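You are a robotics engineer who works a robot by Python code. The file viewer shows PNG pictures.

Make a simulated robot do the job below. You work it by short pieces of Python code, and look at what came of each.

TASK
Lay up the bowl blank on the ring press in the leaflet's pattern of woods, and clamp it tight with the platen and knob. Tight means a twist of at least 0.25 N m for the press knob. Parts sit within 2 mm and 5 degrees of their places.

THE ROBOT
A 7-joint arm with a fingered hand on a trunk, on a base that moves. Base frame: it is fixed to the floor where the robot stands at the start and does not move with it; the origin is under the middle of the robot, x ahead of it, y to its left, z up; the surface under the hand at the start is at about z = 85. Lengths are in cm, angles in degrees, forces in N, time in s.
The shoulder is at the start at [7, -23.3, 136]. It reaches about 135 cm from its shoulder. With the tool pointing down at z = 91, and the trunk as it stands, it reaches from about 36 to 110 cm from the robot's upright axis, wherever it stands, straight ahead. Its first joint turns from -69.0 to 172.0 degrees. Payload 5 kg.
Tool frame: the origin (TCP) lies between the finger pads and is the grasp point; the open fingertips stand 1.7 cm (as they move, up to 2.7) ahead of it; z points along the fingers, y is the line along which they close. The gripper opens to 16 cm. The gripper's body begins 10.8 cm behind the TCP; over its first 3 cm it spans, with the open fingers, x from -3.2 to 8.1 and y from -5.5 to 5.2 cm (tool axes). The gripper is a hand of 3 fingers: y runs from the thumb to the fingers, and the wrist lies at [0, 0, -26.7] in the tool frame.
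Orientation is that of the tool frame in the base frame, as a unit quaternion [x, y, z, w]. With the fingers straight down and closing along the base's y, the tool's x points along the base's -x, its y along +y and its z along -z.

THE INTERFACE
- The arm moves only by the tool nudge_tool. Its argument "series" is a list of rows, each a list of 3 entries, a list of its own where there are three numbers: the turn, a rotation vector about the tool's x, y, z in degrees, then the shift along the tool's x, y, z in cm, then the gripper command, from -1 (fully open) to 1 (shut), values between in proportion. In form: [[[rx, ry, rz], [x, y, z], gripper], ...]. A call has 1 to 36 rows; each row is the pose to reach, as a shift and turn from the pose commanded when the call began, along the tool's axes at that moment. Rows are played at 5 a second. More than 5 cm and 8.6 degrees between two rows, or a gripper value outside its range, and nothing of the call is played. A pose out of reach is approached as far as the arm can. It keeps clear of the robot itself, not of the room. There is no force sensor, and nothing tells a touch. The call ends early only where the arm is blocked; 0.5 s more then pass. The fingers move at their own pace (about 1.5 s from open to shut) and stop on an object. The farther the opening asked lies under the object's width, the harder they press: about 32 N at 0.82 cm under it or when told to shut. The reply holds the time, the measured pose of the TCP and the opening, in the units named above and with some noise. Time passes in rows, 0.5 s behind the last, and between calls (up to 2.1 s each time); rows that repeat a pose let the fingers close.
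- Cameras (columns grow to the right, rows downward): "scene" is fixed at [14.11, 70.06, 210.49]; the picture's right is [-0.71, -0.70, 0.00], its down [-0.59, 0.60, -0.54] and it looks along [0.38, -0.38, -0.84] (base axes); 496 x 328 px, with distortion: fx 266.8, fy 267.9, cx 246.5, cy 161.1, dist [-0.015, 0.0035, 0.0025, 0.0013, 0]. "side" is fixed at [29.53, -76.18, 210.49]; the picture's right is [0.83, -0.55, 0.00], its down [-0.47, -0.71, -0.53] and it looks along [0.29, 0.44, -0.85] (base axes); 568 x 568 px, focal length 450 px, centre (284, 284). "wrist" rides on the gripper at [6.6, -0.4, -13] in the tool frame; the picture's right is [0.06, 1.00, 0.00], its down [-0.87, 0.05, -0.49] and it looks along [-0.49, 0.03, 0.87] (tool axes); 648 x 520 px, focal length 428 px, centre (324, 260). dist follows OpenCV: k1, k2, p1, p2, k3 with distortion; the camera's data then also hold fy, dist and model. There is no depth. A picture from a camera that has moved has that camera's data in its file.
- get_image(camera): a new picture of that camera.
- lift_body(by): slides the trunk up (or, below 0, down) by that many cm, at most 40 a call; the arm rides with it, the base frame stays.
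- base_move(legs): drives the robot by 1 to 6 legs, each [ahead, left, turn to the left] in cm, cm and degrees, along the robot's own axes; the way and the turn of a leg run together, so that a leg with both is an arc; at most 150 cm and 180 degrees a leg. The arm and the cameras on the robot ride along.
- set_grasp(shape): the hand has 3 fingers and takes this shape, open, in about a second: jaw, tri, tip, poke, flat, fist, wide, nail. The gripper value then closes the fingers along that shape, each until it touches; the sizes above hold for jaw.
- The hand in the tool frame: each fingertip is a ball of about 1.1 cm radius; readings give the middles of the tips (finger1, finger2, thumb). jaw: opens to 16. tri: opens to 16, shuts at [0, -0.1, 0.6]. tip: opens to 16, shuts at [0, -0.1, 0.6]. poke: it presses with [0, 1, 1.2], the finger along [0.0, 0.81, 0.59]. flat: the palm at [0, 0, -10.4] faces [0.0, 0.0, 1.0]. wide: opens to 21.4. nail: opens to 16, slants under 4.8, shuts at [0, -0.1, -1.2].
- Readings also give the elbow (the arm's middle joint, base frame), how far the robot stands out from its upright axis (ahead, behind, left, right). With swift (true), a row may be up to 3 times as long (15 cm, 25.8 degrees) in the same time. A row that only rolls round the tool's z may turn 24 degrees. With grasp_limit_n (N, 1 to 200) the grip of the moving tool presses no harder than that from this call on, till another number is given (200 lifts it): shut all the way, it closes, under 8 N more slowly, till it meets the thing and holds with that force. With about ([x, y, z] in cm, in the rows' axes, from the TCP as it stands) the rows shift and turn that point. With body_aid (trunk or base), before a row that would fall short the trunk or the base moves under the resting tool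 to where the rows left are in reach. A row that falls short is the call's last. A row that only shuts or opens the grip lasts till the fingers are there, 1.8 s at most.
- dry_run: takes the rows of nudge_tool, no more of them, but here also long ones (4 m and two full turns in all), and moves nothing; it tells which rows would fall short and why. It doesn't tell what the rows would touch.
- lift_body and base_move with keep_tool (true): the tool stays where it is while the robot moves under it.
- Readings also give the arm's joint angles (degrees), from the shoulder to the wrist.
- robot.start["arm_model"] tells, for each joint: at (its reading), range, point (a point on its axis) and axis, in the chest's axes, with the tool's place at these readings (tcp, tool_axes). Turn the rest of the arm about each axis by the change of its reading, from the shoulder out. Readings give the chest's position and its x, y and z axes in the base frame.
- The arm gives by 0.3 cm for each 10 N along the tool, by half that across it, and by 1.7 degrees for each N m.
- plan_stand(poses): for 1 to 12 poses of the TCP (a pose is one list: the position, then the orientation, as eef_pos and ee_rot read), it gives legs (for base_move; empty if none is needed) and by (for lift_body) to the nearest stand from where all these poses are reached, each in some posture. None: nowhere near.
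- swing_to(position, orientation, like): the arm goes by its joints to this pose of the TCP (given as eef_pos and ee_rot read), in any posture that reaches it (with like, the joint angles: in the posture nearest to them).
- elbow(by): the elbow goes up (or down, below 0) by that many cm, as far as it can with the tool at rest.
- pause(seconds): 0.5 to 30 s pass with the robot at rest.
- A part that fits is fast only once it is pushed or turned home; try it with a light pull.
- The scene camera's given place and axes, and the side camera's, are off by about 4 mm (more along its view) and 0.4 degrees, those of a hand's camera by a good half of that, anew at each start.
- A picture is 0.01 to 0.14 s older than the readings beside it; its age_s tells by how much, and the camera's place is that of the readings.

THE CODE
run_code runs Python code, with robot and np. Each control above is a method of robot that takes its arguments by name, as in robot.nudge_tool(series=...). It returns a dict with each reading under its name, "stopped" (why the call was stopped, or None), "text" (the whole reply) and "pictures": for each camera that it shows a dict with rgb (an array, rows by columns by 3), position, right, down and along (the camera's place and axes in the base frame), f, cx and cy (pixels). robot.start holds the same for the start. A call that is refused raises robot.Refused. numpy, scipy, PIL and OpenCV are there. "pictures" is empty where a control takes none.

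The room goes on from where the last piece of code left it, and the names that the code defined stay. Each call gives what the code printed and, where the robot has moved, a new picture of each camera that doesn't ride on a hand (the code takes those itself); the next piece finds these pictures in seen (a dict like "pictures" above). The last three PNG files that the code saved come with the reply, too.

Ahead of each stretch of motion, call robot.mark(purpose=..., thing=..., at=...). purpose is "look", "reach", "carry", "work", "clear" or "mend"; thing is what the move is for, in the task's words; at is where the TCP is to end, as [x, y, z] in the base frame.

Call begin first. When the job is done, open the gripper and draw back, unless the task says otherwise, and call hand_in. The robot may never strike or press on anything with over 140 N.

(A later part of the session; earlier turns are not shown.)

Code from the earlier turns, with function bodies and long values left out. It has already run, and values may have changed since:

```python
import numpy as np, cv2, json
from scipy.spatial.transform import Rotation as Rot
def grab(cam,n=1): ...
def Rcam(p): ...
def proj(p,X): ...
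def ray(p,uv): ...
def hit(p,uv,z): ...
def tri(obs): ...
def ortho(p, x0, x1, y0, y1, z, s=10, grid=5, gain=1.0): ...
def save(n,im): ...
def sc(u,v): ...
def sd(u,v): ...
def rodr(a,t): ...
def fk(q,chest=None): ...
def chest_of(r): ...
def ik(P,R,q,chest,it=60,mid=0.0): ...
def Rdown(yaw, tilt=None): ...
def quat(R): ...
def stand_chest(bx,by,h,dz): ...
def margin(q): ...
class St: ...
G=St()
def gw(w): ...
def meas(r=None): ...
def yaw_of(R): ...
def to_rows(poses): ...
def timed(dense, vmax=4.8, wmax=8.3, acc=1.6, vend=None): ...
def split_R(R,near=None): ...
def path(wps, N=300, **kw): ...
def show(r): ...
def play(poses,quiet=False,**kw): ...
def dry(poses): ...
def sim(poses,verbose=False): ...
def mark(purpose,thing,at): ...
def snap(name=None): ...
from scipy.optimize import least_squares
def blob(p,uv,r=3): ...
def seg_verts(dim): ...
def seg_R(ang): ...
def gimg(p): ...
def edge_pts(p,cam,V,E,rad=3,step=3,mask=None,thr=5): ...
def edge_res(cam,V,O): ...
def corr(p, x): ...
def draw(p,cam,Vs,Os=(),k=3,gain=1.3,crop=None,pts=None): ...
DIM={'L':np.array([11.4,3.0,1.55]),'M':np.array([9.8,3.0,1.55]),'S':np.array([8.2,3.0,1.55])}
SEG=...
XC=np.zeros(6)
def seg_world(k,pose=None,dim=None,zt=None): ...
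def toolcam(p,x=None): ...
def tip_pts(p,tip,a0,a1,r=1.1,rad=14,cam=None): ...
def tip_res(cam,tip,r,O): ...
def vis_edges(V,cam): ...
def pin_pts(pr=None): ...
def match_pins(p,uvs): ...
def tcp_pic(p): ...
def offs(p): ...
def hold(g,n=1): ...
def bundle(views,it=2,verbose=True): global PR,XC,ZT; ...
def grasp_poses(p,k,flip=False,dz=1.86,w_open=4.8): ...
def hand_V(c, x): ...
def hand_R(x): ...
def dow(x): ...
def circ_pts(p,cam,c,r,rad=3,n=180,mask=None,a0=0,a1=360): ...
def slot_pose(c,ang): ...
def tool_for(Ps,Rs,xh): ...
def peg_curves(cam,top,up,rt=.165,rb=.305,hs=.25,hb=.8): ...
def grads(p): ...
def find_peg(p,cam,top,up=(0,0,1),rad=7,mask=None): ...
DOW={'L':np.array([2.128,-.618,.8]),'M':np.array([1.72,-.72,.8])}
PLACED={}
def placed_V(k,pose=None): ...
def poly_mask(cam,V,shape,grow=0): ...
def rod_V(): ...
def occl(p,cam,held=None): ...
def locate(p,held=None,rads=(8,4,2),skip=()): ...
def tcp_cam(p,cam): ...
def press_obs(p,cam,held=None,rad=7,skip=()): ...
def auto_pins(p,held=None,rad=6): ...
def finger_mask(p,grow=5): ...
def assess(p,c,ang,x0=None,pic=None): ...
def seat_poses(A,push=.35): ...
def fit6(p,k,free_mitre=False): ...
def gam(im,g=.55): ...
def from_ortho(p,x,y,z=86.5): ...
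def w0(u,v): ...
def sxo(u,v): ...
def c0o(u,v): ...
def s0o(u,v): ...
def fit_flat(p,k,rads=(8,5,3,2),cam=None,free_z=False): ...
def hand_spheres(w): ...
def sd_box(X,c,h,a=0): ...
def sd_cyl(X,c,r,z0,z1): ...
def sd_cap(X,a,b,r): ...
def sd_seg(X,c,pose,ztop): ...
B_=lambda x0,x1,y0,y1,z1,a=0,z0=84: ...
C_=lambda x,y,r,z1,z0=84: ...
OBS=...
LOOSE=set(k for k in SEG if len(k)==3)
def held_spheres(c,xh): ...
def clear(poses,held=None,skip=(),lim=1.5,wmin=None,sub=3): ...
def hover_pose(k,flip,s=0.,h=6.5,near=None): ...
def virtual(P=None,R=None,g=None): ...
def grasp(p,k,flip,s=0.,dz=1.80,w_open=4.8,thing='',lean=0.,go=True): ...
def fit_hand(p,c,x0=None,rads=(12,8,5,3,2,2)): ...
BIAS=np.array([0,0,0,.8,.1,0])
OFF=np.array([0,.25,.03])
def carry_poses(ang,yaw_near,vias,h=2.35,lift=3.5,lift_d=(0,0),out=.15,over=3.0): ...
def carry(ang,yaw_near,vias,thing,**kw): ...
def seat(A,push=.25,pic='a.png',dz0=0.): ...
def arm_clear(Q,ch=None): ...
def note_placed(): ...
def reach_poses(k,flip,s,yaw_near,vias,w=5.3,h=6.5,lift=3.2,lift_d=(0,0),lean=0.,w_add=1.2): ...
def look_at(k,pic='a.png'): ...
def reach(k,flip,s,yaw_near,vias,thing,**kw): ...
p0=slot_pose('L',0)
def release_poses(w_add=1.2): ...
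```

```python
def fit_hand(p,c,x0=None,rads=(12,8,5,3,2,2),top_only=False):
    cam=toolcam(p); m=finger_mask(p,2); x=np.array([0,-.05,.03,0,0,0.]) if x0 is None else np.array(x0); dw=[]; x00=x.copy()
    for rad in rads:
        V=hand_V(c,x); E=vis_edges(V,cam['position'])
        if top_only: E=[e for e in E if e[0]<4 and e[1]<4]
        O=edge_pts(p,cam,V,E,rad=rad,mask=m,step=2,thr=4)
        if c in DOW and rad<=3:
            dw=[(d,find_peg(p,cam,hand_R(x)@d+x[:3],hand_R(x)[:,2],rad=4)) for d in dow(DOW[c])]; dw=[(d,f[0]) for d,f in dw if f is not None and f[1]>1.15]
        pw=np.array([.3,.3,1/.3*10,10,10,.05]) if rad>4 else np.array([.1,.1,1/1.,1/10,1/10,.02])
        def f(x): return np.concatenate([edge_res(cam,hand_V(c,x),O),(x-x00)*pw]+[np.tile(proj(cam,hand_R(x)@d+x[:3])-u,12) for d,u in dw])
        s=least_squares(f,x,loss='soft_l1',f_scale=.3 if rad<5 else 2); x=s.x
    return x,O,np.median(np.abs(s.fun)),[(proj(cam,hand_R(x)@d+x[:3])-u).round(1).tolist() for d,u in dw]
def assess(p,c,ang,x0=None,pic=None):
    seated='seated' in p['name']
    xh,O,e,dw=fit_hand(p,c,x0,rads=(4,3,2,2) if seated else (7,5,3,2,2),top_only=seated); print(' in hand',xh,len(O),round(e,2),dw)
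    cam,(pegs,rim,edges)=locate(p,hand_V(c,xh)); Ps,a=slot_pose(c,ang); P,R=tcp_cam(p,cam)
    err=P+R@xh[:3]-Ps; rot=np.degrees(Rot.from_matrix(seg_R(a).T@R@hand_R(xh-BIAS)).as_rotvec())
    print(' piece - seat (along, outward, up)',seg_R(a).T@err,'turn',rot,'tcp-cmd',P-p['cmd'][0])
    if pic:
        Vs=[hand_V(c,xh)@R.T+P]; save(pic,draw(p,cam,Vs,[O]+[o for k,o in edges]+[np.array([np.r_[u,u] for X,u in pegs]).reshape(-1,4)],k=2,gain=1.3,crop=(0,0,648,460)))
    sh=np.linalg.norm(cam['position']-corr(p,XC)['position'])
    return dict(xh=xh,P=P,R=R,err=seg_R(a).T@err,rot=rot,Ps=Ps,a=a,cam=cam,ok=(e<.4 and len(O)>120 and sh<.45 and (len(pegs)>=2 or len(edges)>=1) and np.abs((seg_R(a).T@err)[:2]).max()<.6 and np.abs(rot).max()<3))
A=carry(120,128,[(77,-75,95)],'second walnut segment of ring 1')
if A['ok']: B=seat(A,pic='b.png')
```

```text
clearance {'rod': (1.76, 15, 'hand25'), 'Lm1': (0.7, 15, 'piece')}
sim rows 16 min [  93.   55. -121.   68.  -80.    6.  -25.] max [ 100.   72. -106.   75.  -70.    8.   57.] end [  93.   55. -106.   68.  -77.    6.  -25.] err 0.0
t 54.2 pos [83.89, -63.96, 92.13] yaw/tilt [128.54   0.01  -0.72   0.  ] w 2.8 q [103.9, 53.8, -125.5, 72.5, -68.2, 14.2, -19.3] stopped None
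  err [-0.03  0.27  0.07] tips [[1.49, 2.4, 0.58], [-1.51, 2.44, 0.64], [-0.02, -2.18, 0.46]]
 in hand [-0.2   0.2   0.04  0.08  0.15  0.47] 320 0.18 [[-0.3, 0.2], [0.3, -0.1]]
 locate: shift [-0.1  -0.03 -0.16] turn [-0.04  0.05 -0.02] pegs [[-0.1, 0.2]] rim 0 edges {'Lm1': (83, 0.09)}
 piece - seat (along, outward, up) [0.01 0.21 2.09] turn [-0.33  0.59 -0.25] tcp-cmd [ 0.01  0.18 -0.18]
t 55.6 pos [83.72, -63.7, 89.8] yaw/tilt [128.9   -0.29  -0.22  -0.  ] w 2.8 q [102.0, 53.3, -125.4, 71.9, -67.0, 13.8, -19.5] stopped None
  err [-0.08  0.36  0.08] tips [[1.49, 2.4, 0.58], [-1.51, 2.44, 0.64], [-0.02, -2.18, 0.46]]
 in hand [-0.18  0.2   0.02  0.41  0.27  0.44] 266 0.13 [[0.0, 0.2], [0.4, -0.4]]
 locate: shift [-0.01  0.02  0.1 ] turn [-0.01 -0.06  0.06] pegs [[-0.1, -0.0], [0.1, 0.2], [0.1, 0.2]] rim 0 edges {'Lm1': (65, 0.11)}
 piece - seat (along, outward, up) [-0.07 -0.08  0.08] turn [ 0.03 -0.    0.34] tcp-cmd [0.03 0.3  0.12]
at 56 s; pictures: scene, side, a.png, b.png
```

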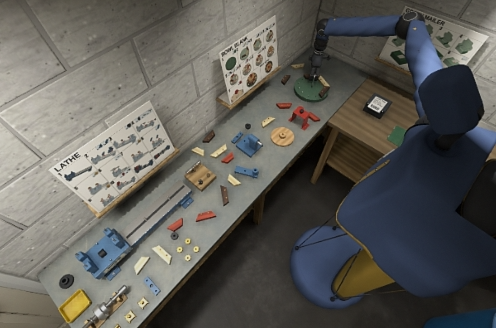

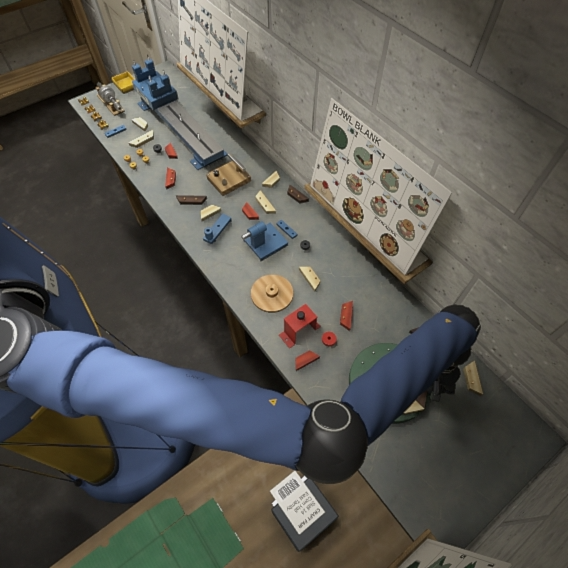

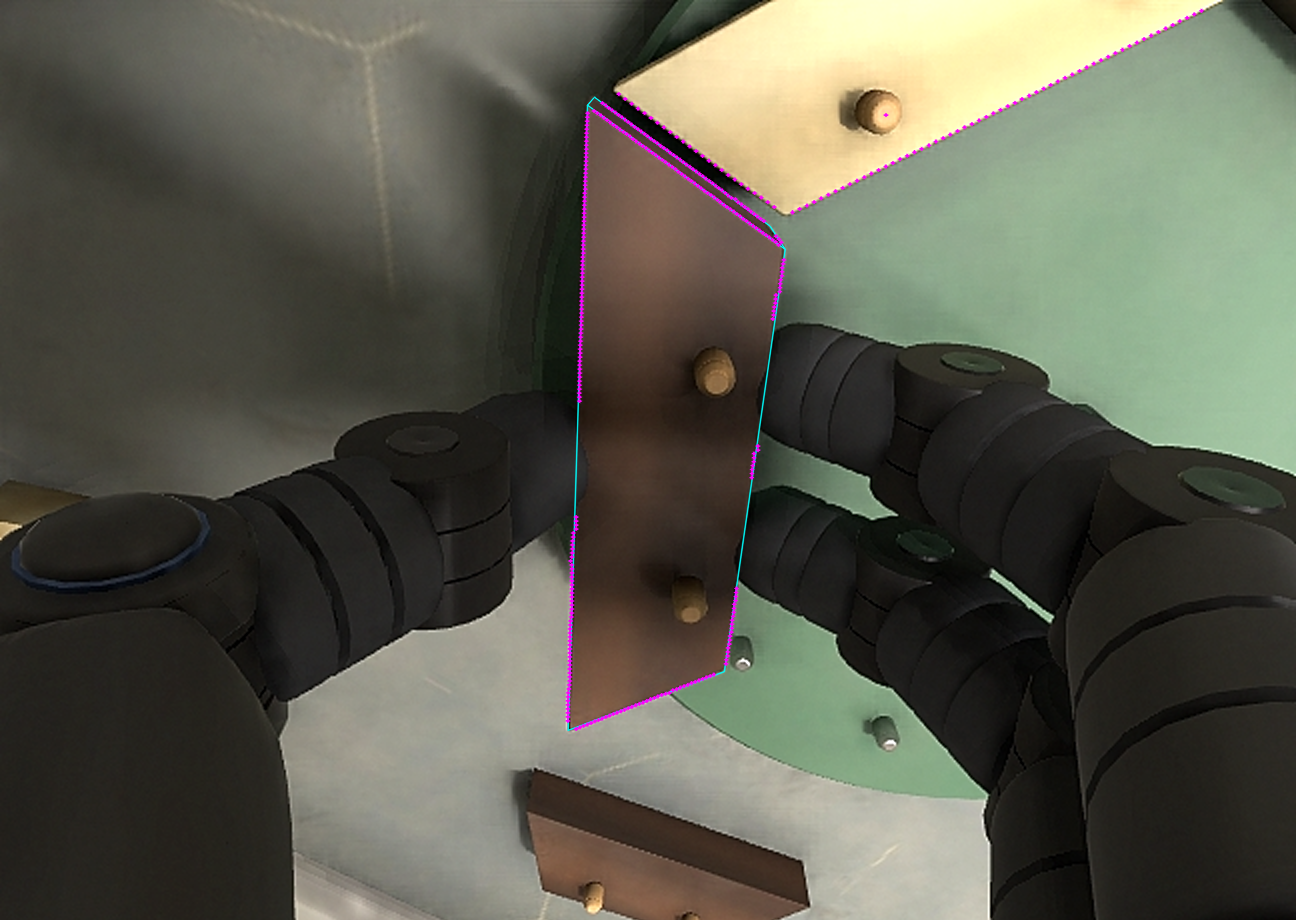

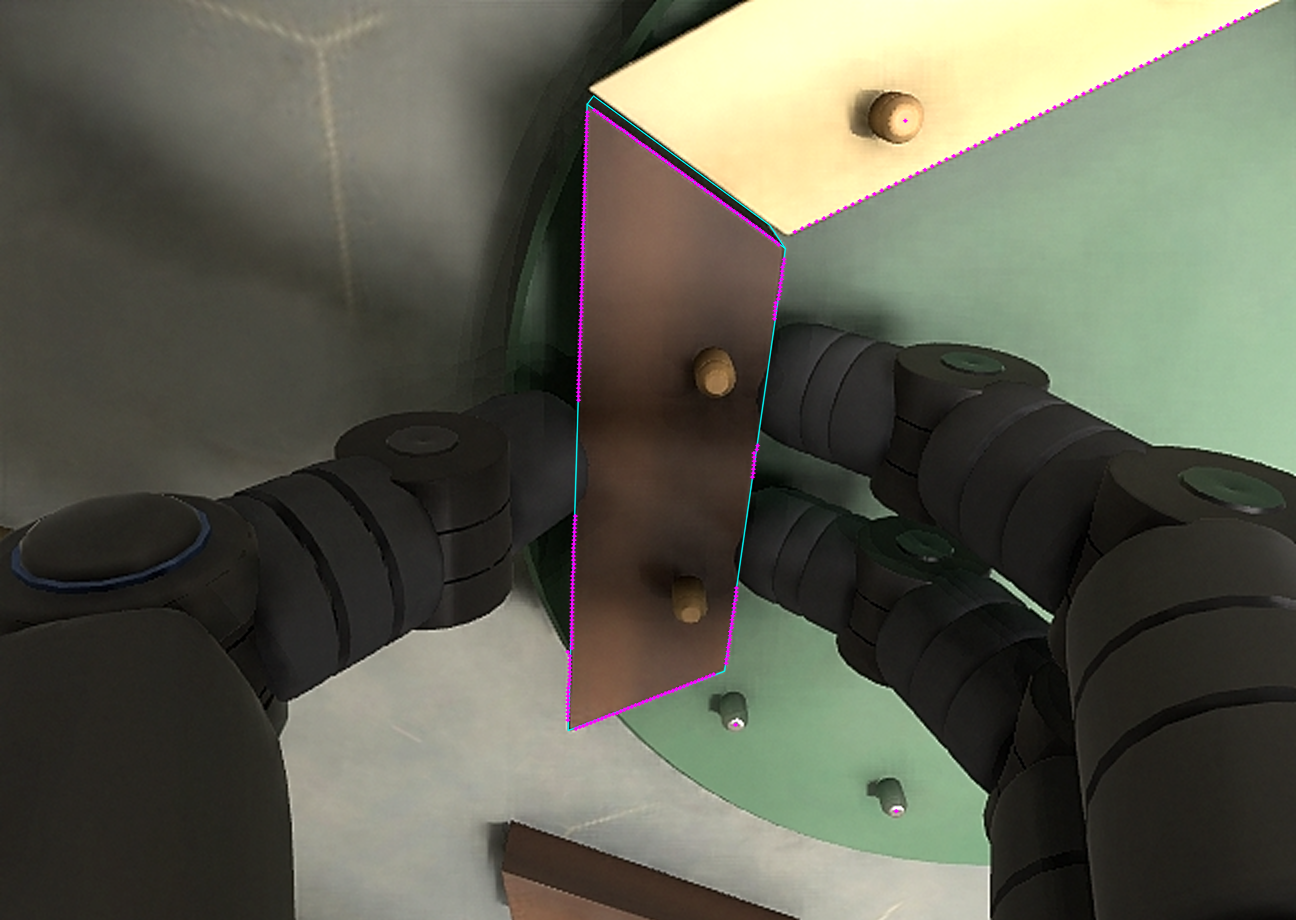

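```python
_fm=finger_mask
POLY=[np.array([(868,700),(858,620),(790,578),(690,610),(560,614),(485,660),(400,712),(320,745),(150,735),(0,780),(0,1560),(448,1560),(438,1250),(420,1100),(428,1052),(610,943),(700,933),(758,888),(760,826),(852,768)])/3,
      np.array([(1122,600),(1145,495),(1205,480),(1340,514),(1420,509),(1530,532),(1572,585),(1715,662),(1830,667),(1944,712),(1944,1560),(1472,1560),(1460,1215),(1472,1187),(1320,1032),(1238,972),(1090,872),(1082,830),(1105,735),(1160,726),(1290,770),(1295,712),(1135,650)])/3]
def finger_mask(p,grow=5):
    t=np.array(p['read']['fingertips'])
    if not(2.0<t[0,1]<2.8 and -2.8<t[2,1]<-2.0): return _fm(p,grow)
    m=np.zeros(p['rgb'].shape[:2],np.uint8)
    for P_ in POLY:
        for du in(-5,0,5): cv2.fillPoly(m,[(P_+[du,0]).astype(np.int32)],1)
    return cv2.dilate(m,np.ones((2*grow+1,2*grow+1),np.uint8))>0
def release_poses(w_add=1.2):
    c=G.k[0]; dz=np.clip((G.B['P']-G.P)[2]-.1,0,1); T=G.P+[0,0,dz]
    return ([(T,G.R,G.g)] if dz>.12 else [])+[(T if dz>.12 else G.P,G.R,gw(DIM[c][1]+w_add))]
note_placed()
for flip,yn in((False,-2),(True,178)):
    print(flip); rel,ps,T=reach_poses('Lm2',flip,0,yn,[(85.5,-62,100.5),(80,-45,102.5),(79,-15,102),(80.5,8,101),(83.8,18,98)],lift_d=(.15,-.2))
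```

```text
False
 clearance {'rod': (1.28, 0, 'hand25'), 'plate': (0.42, 0, 'hand15'), 'Lm1': (1.36, 0, 'hand0'), 'Lw2': (0.02, 0, 'hand0')}
sim rows 24 min [  92.   -4. -122.   62.  -83.    7.  -22.] max [ 104.   54. -104.   98.  -69.   13.  160.] end [  92.   -4. -104.   62.  -79.    9.  160.] err 0.0
 arm {'wall': 12.3, 'leaflet': 9.5}
True
 clearance {'rod': (1.28, 0, 'hand25'), 'plate': (0.42, 0, 'hand15'), 'Lm1': (1.36, 0, 'hand0'), 'Lw2': (0.02, 0, 'hand0')}
sim rows 24 min [  98.   -6. -122.   65.  -82.    8.  -26.] max [ 105.   54. -110.   99.  -69.   19.   -0.] end [  98.   -6. -115.   65.  -70.   18.  -15.] err 0.0
 arm {'wall': 13.7, 'leaflet': 9.9}
at 56 s; pictures: none, as the robot has not moved
```

```python
reach('Lm2',True,0,178,[(85.5,-62,100.5),(80,-45,102.5),(79,-15,102),(80.5,8,101),(83.8,18,98)],'second maple segment of ring 1',w=5.0)
ps=grasp(G.W,'Lm2',True,0,w_open=4.5,go=False)
```

```text
clearance {'rod': (1.25, 0, 'hand25'), 'plate': (0.42, 0, 'hand15'), 'Lm1': (1.42, 0, 'hand0'), 'Lw2': (0.09, 0, 'hand0')}
sim rows 24 min [  98.   -6. -122.   65.  -82.    8.  -26.] max [ 105.   54. -110.   99.  -69.   19.   -0.] end [  98.   -6. -115.   65.  -70.   18.  -15.] err 0.0
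 arm {'wall': 13.7, 'leaflet': 9.9}
t 56.8 pos [83.75, -63.83, 89.84] yaw/tilt [129.01  -0.1   -0.4   -0.  ] w 4.27 q [102.0, 53.3, -125.4, 72.0, -67.0, 13.8, -19.5] stopped None
  err [-0.05  0.23  0.12] tips [[1.54, 3.3, 0.63], [-1.51, 3.05, 0.56], [0.0, -3.23, 0.58]]
t 62.7 pos [84.52, 20.06, 93.56] yaw/tilt [177.41   0.24   0.08   0.  ] w 4.79 q [100.9, -5.8, -118.7, 68.4, -65.4, 20.5, -11.4] stopped None
  err [-0.22  0.23  0.23] tips [[1.45, 3.47, 0.71], [-1.43, 3.51, 0.8], [0.01, -3.63, 0.52]]
 found Lm2 [84.72 19.98 -2.51] 150 0.11 was [84.74 20.08 -2.6 ] offs (array([-0.13,  0.25,  0.26]), array([0.2 , 0.04, 0.04]))
 clearance {'Sr2': (-0.17, 4, 'hand4'), 'Lm2': (0.53, 4, 'hand15')}
at 63 s; pictures: scene, side, a.png
```

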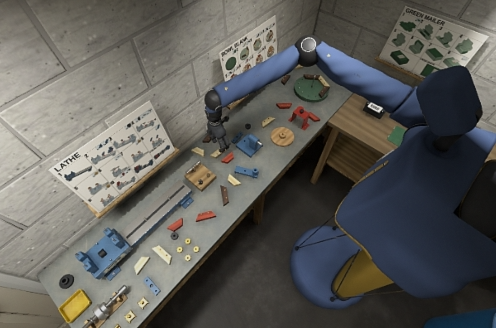

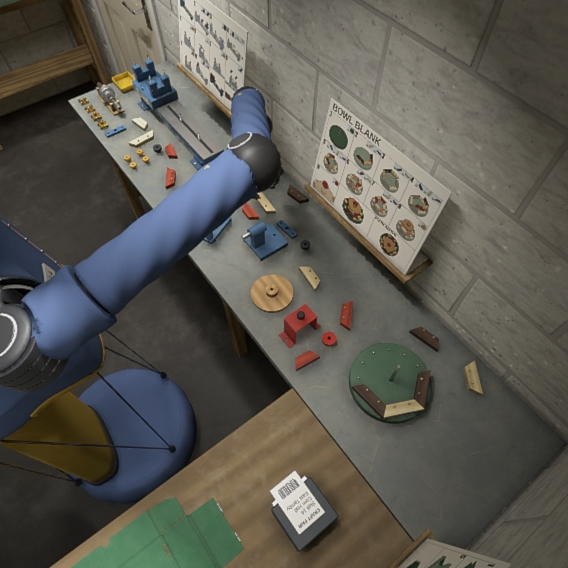

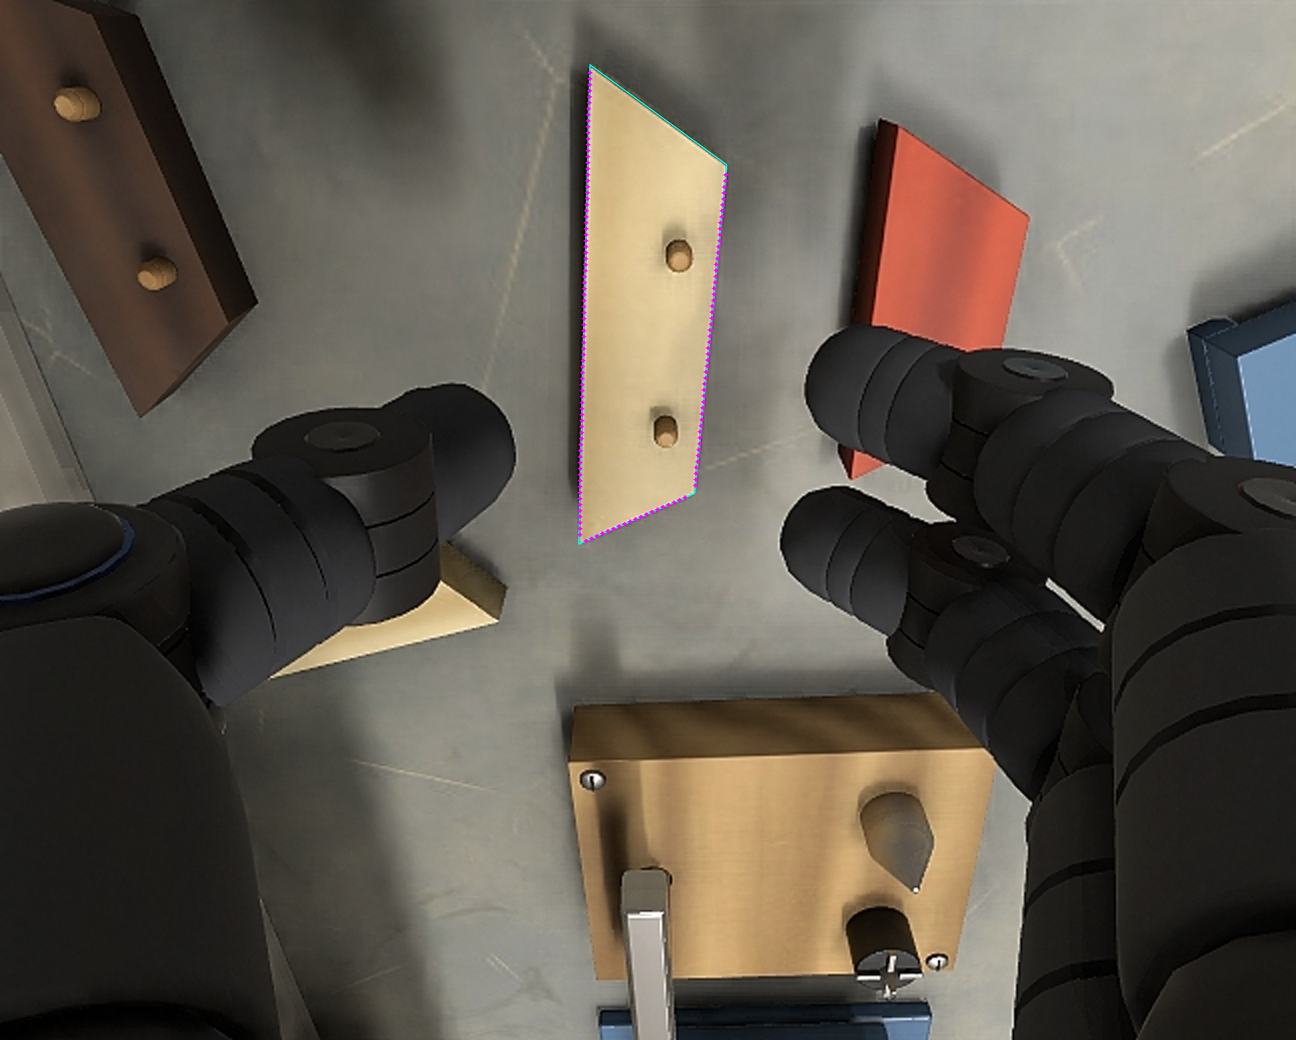

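```python
xh=grasp(G.W,'Lm2',True,0,w_open=3.95,thing='second maple segment of ring 1')
ps,T=carry_poses(180,188,[(83.5,10,97.5),(83,-15,99),(86.5,-42,99)])
```

```text
clearance {'Sr2': (-0.02, 4, 'hand4'), 'Lm2': (0.26, 4, 'hand15')}
t 65.0 pos [84.56, 19.94, 86.69] yaw/tilt [177.41   0.24   0.08   0.  ] w 2.62 q [96.2, -6.7, -120.5, 65.8, -63.2, 17.8, -12.3] stopped None
  err [-0.23  0.21  0.04] tips [[1.49, 2.16, 0.65], [-1.55, 2.17, 0.57], [-0.06, -2.34, 0.46]]
 in hand [-0.08  0.02  0.03  0.94  0.09 -0.57] 318 0.13 [[0.4, 0.0], [0.5, -0.6]] expected [-0.   -0.06  0.02  0.   -0.    0.  ]
 piece in world [84.77 20.06 86.79] tilt [0.71 0.13 0.42]
 clearance {'leaflet': (-0.03, 15, 'hand40'), 'rod': (1.48, 21, 'hand25'), 'Sr2': (0.59, 0, 'hand4'), 'Lw2': (0.62, 21, 'piece')}
sim rows 22 min [  96.   -7. -119.   64.  -75.   11.  -77.] max [ 106.   49. -114.   92.  -65.   18.  -14.] end [  97.   49. -115.   69.  -74.   11.  -77.] err 0.0
at 65 s; pictures: scene, side, a.png
```

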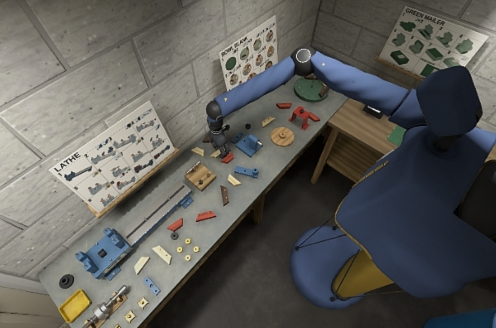

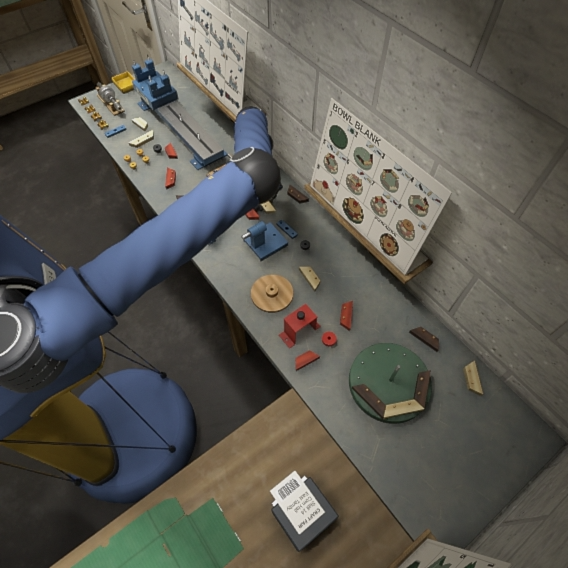

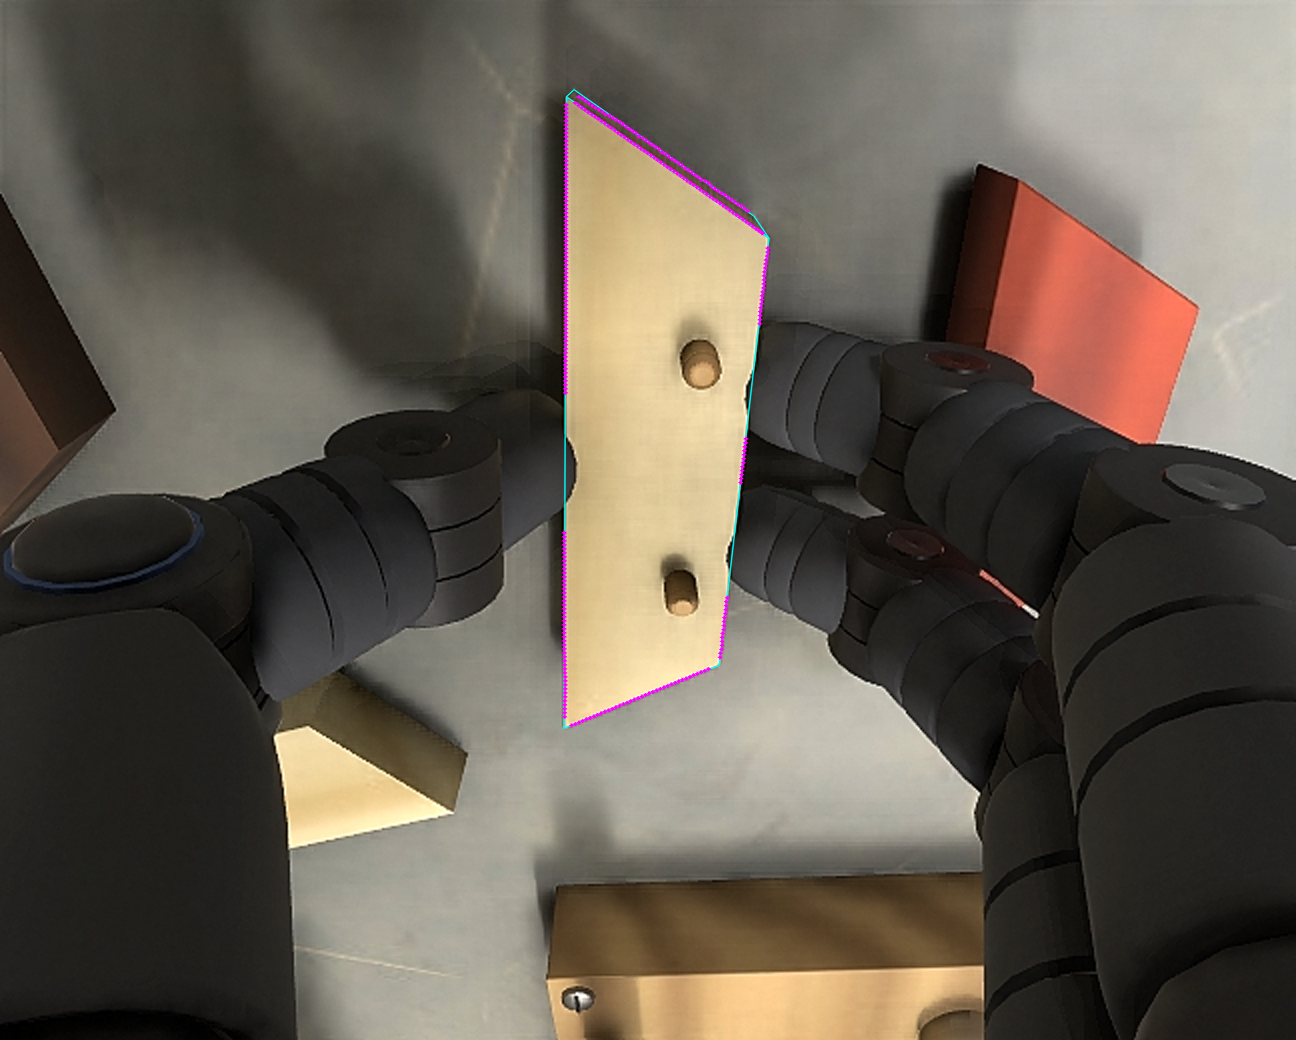

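```python
def safe(best,lim=.45,ignore=()):
    return all(v[0]>lim or (k in LOOSE or k in PLACED or k=='plate') and v[0]>-.12 for k,v in best.items() if k not in ignore)
_clear=clear
def clear(*a,**k):
    G.best=_clear(*a,**k); return G.best
def carry(ang,yaw_near,vias,thing,lim=.8,**kw):
    ps,T=carry_poses(ang,yaw_near,vias,**kw); assert safe(G.best,lim),'path not clear'
    mark('carry',thing,T); play(ps); G.ang=ang; G.thing=thing
    G.W=snap(G.k+' over slot'); G.A=assess(G.W,G.k[0],ang,G.xh,'a.png'); return G.A
def reach(k,flip,s,yaw_near,vias,thing,lim=.1,**kw):
    rel,ps,T=reach_poses(k,flip,s,yaw_near,vias,**kw); assert safe(G.best,lim),'path not clear'
    mark('clear',G.thing,G.Tseat); play(rel,quiet=True); mark('reach',thing,T); play(ps); G.thing=thing; return look_at(k)
A=carry(180,188,[(83,11,98.5),(81,-15,99),(82.5,-38,97.5),(86.3,-49,96)],'second maple segment of ring 1')
if A['ok']: B=seat(A,pic='b.png',push=.3)
```

```text
clearance {'leaflet': (1.19, 6, 'hand40'), 'rod': (1.48, 21, 'hand25'), 'Sr2': (0.6, 0, 'hand4'), 'Lw2': (0.62, 21, 'piece')}
sim rows 22 min [  96.   -7. -119.   64.  -74.   10.  -77.] max [ 106.   49. -113.   96.  -65.   18.  -14.] end [  97.   49. -114.   69.  -74.   11.  -77.] err 0.0
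t 70.4 pos [87.15, -55.77, 92.07] yaw/tilt [188.03   0.25  -0.06   0.  ] w 2.57 q [103.7, 47.5, -126.6, 73.1, -66.8, 16.2, -71.8] stopped None
  err [-0.02  0.24 -0.04] tips [[1.49, 2.16, 0.65], [-1.55, 2.17, 0.57], [-0.06, -2.34, 0.46]]
 in hand [-0.07 -0.01  0.01  0.78  0.25 -0.89] 320 0.15 [[0.5, 0.1], [0.2, -0.4]]
 locate: shift [-0.07  0.   -0.06] turn [0.04 0.11 0.04] pegs [[0.2, 0.1], [-0.2, 0.4]] rim 0 edges {'Lw2': (58, 0.23)}
 piece - seat (along, outward, up) [0.07 0.2  2.35] turn [-0.07  0.22  0.58] tcp-cmd [0.04 0.19 0.  ]
t 72.3 pos [86.98, -55.75, 89.88] yaw/tilt [186.89  -0.3   -0.34  -0.  ] w 2.55 q [101.3, 47.6, -124.9, 72.8, -66.5, 14.1, -71.1] stopped None
  err [0.02 0.22 0.42] tips [[1.49, 2.16, 0.65], [-1.55, 2.17, 0.57], [-0.06, -2.34, 0.46]]
 in hand [-0.07 -0.02  0.02 -1.28  0.24 -0.9 ] 264 0.15 [[0.2, 0.2], [0.2, -0.2]]
 locate: shift [-0.02 -0.05  0.01] turn [-0.01  0.03  0.12] pegs [[0.6, 0.2], [-0.0, -0.1], [-0.1, 0.1]] rim 0 edges {'Lw2': (75, 0.35)}
 piece - seat (along, outward, up) [-0.01 -0.02  0.08] turn [-2.01 -0.37 -0.15] tcp-cmd [0.   0.19 0.39]
at 72 s; pictures: scene, side, a.png, b.png
```

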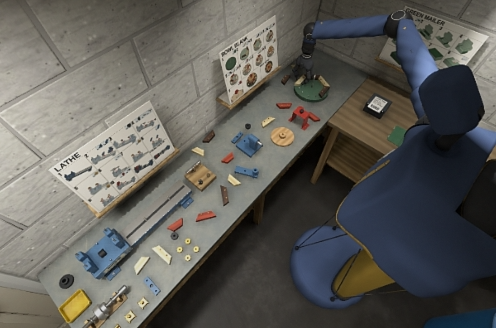

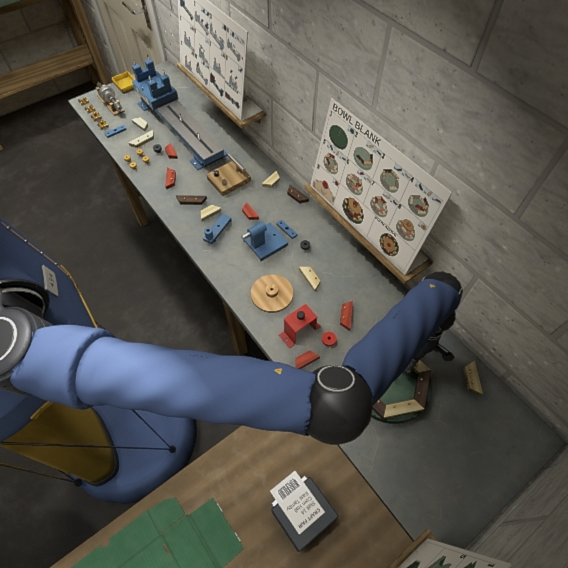

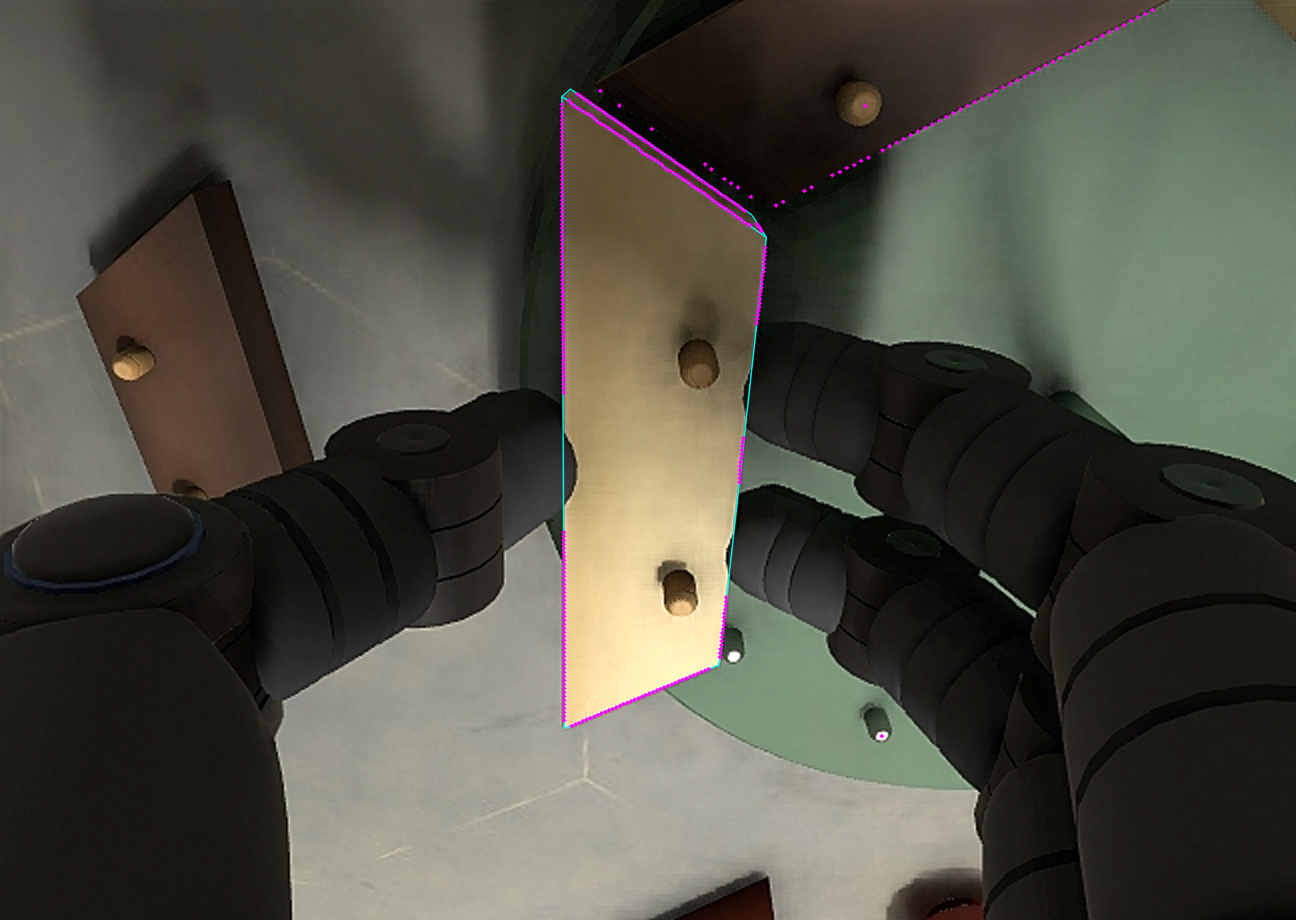

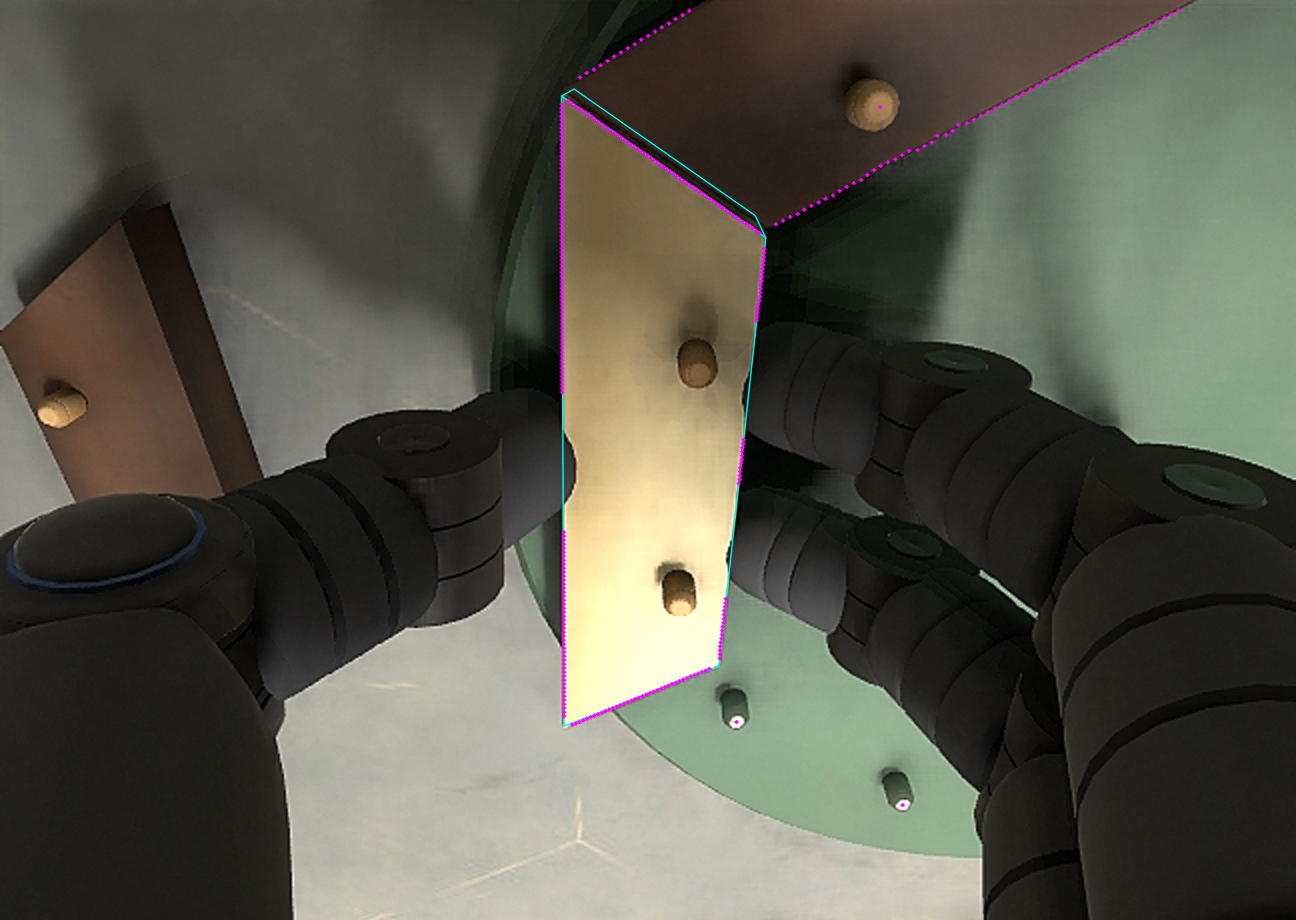

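```python
note_placed()
V_=[(86.5,-52,97),(80,-36,101),(72,-5,102),(65,24,100)]
rel,ps,T=reach_poses('Lw3',True,0,236,V_)
with virtual(): dry(ps)
```

```text
clearance {'rod': (1.06, 2, 'hand10'), 'plate': (0.48, 0, 'hand15'), 'Lw2': (1.77, 0, 'hand0'), 'Lm2': (0.37, 0, 'hand30')}
sim rows 25 min [ 100.  -17. -122.   70.  -79.    9.  -74.] max [ 106.   48. -109.  106.  -67.   15.  -40.] end [ 101.  -17. -112.   80.  -67.   14.  -48.] err 0.0
 arm {'wall': 14.6, 'leaflet': 8.2}
25 every row is in reach
fingertips at the last pose, as now bent (base frame): [[63.0, 33.4, 92.9], [60.5, 35.1, 92.9], [64.3, 38.1, 93.1]]
at 72 s; pictures: scene, side
```

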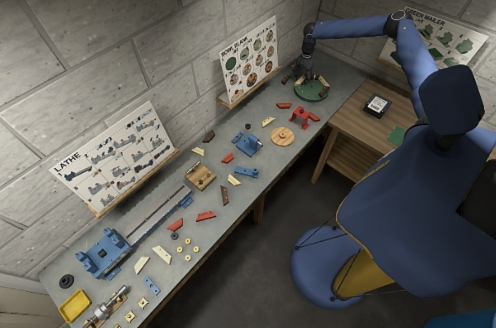

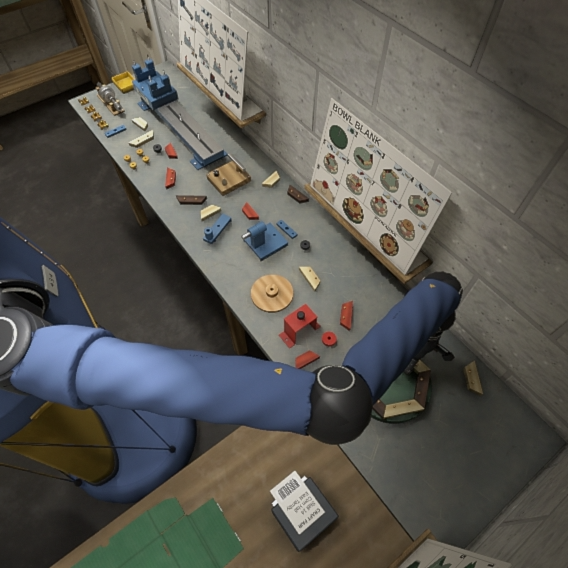

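```python
n,e=reach('Lw3',True,0,236,V_,'third walnut segment of ring 1')
import shutil; shutil.copy('a.png','b.png')
if n>90 and e<.35: xh=grasp(G.W,'Lw3',True,0,w_open=4.6,thing=G.thing)
```

```text
clearance {'rod': (1.06, 2, 'hand10'), 'plate': (0.48, 0, 'hand15'), 'Lw2': (1.77, 0, 'hand0'), 'Lm2': (0.37, 0, 'hand30')}
sim rows 25 min [ 100.  -17. -122.   70.  -79.    9.  -74.] max [ 106.   48. -109.  106.  -67.   15.  -40.] end [ 101.  -17. -112.   80.  -67.   14.  -48.] err 0.0
 arm {'wall': 14.6, 'leaflet': 8.2}
t 79.8 pos [62.99, 36.14, 93.5] yaw/tilt [235.92   0.     0.     0.  ] w 5.16 q [100.3, -16.1, -110.4, 82.2, -68.2, 12.6, -46.9] stopped None
  err [-0.23  0.2   0.17] tips [[1.56, 3.71, 0.59], [-1.48, 3.71, 0.57], [0.0, -3.78, 0.52]]
 found Lw3 [63.32 36.08 56.08] 150 0.16 was [63.22 36.19 56.04] offs (array([-0.09,  0.08,  0.16]), array([-0.11, -0.01, -0.26]))
 clearance {'Lw3': (0.58, 4, 'hand30')}
t 82.2 pos [63.2, 35.97, 86.9] yaw/tilt [236.39   0.     0.     0.  ] w 2.67 q [96.2, -17.5, -114.5, 79.5, -65.0, 10.2, -48.4] stopped None
  err [-0.17  0.02  0.19] tips [[1.51, 2.3, 0.65], [-1.51, 2.16, 0.61], [-0.02, -2.35, 0.47]]
 in hand [-0.07  0.06 -0.02  0.89  0.56  0.84] 289 0.23 [[0.2, 0.3], [0.1, -0.4]] expected [-0.   -0.06  0.02  0.   -0.    0.  ]
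 piece in world [63.2  36.04 86.83] tilt [ 0.73 -0.56 -0.61]
at 82 s; pictures: scene, side, b.png, a.png
```

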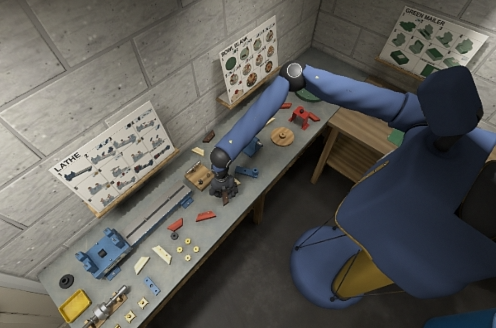

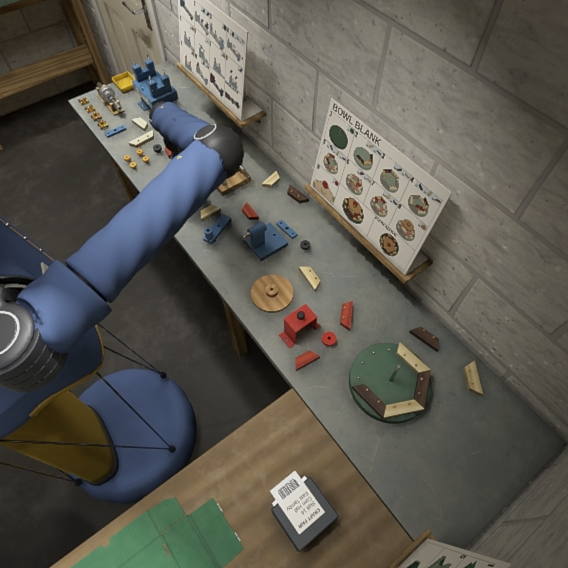

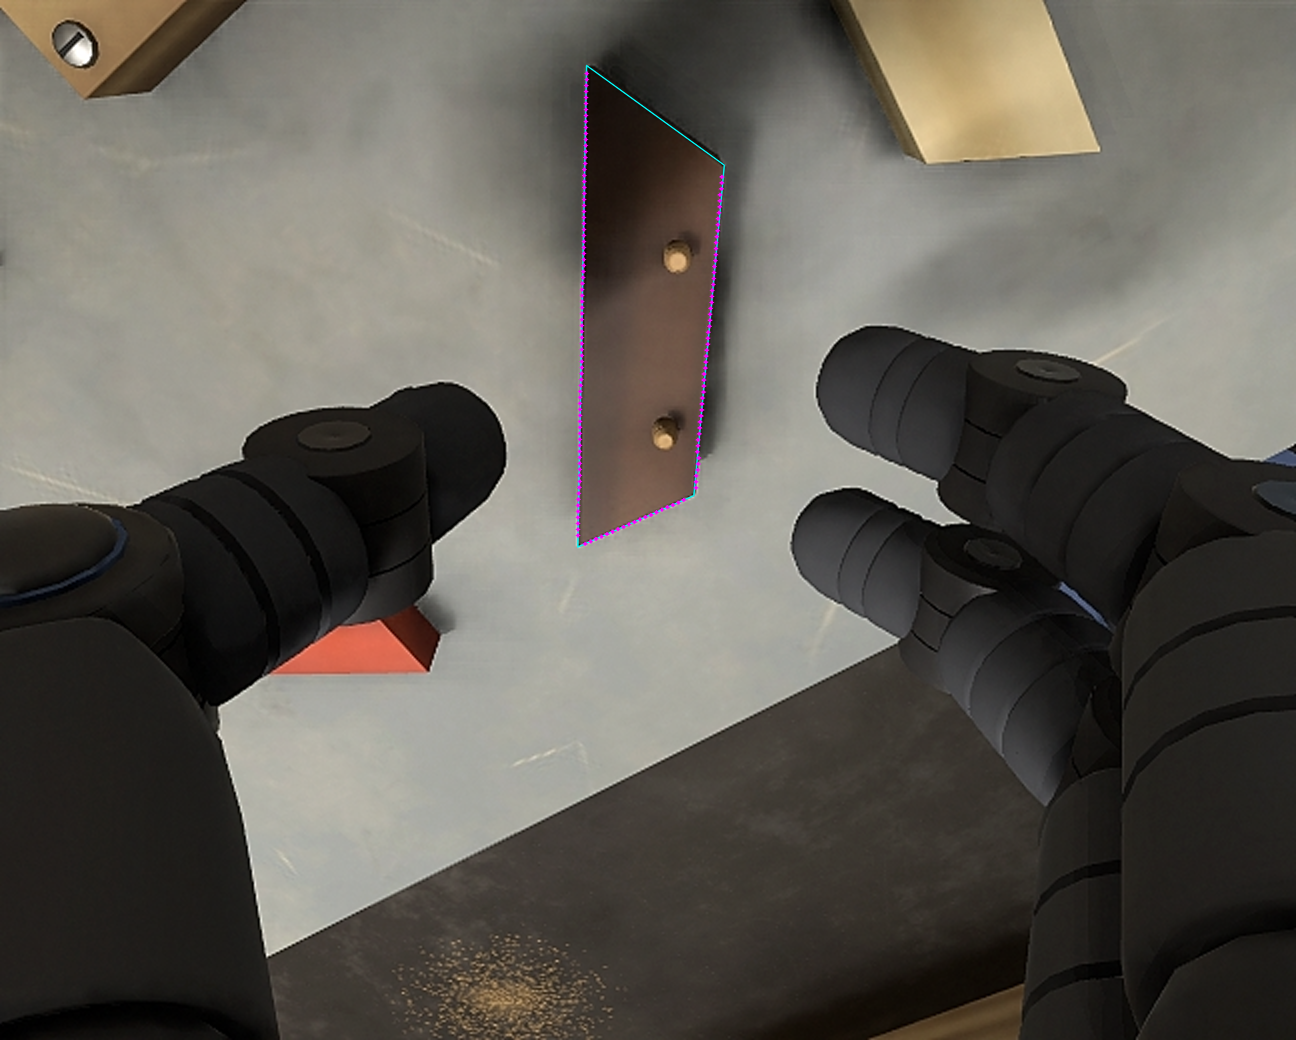

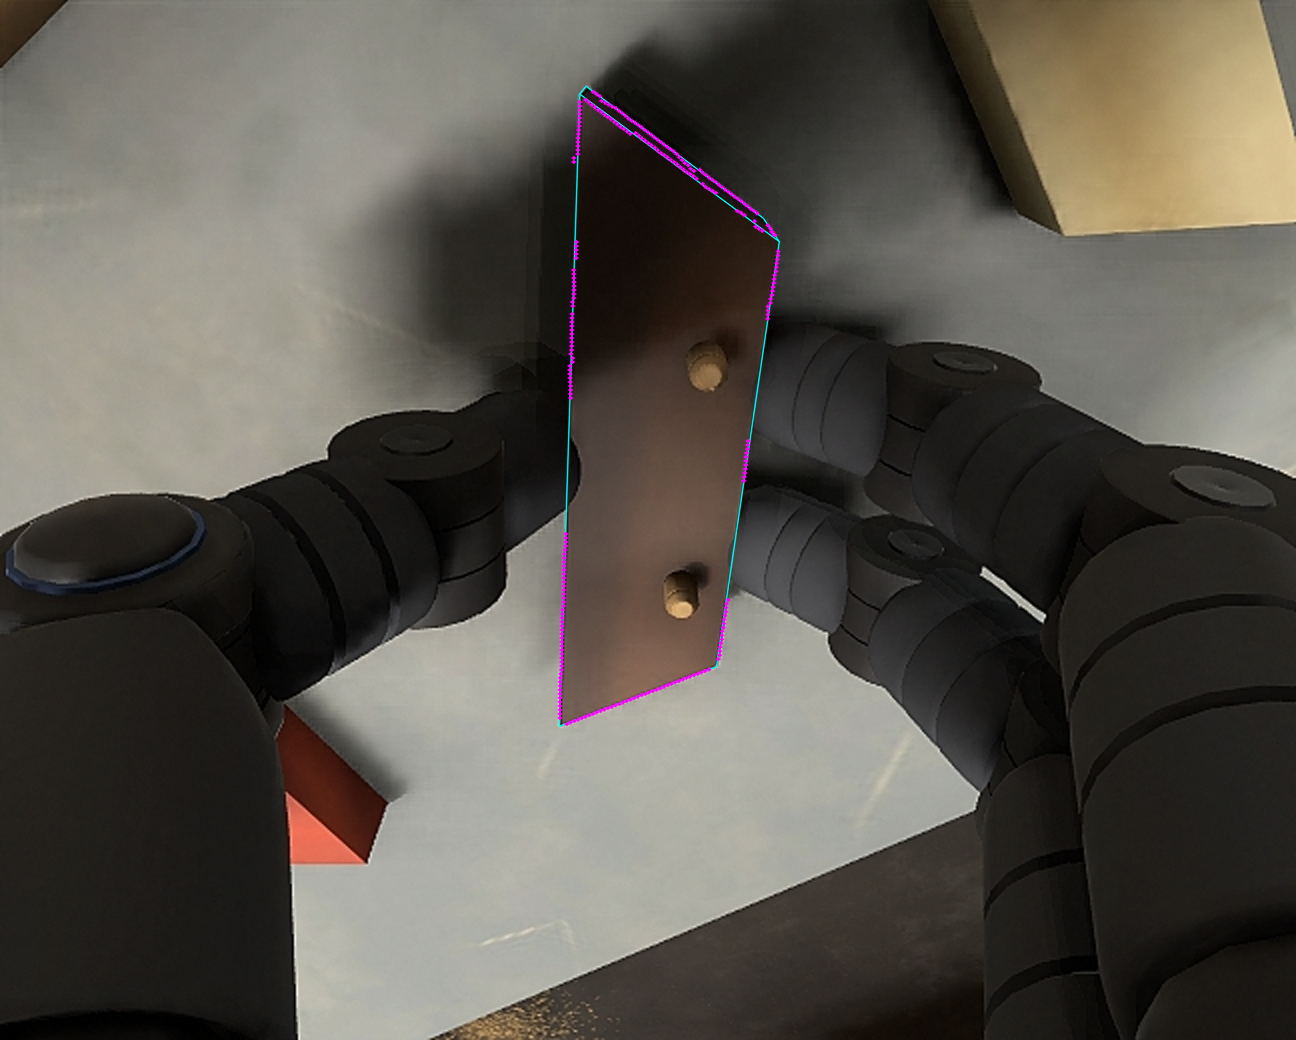

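```python
A=carry(240,248,[(66,24,99.5),(73,0,102),(79.5,-30,100.5)],'third walnut segment of ring 1')
if A['ok']: B=seat(A,pic='b.png',push=.3)
```

```text
clearance {'rod': (1.3, 24, 'hand25'), 'Lm2': (0.63, 24, 'piece')}
sim rows 25 min [  96.  -17. -120.   79.  -73.    9. -126.] max [ 110.   51. -109.  104.  -66.   14.  -49.] end [ 100.   51. -118.   84.  -71.    9. -126.] err 0.0
t 88.3 pos [81.85, -48.9, 92.15] yaw/tilt [248.91   0.04   0.23   0.  ] w 2.67 q [106.2, 49.6, -126.6, 87.0, -66.5, 11.4, -122.5] stopped None
  err [-0.04  0.2   0.1 ] tips [[1.51, 2.3, 0.65], [-1.51, 2.16, 0.61], [-0.05, -2.45, 0.43]]
 in hand [-0.03  0.04 -0.01  0.95  0.64  0.72] 310 0.18 [[0.2, -0.0], [0.2, -0.8]]
 locate: shift [0.01 0.   0.09] turn [-0.02  0.17 -0.05] pegs [[0.1, 0.2], [-0.2, 1.1]] rim 0 edges {'Lm2': (70, 0.11)}
 piece - seat (along, outward, up) [0.06 0.2  2.36] turn [-0.03 -0.12  0.  ] tcp-cmd [0.03 0.27 0.05]
t 90.0 pos [81.77, -49.09, 89.77] yaw/tilt [248.91   0.02   0.11   0.  ] w 2.68 q [101.7, 50.3, -122.6, 85.7, -67.1, 8.9, -123.8] stopped None
  err [0.02 0.18 0.38] tips [[1.51, 2.3, 0.65], [-1.51, 2.16, 0.61], [-0.05, -2.45, 0.43]]
 in hand [-0.05  0.04 -0.01  0.43  0.6   0.68] 266 0.13 [[0.1, 0.2], [0.0, -0.2]]
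 locate: shift [-0.01  0.04  0.15] turn [0.08 0.11 0.18] pegs [[0.6, 0.2], [-0.2, 0.0], [0.1, 0.6]] rim 0 edges {'Lm2': (63, 0.19)}
 piece - seat (along, outward, up) [-0.    0.03  0.09] turn [-0.45 -0.23  0.14] tcp-cmd [0.06 0.29 0.45]
at 90 s; pictures: scene, side, a.png, b.png
```

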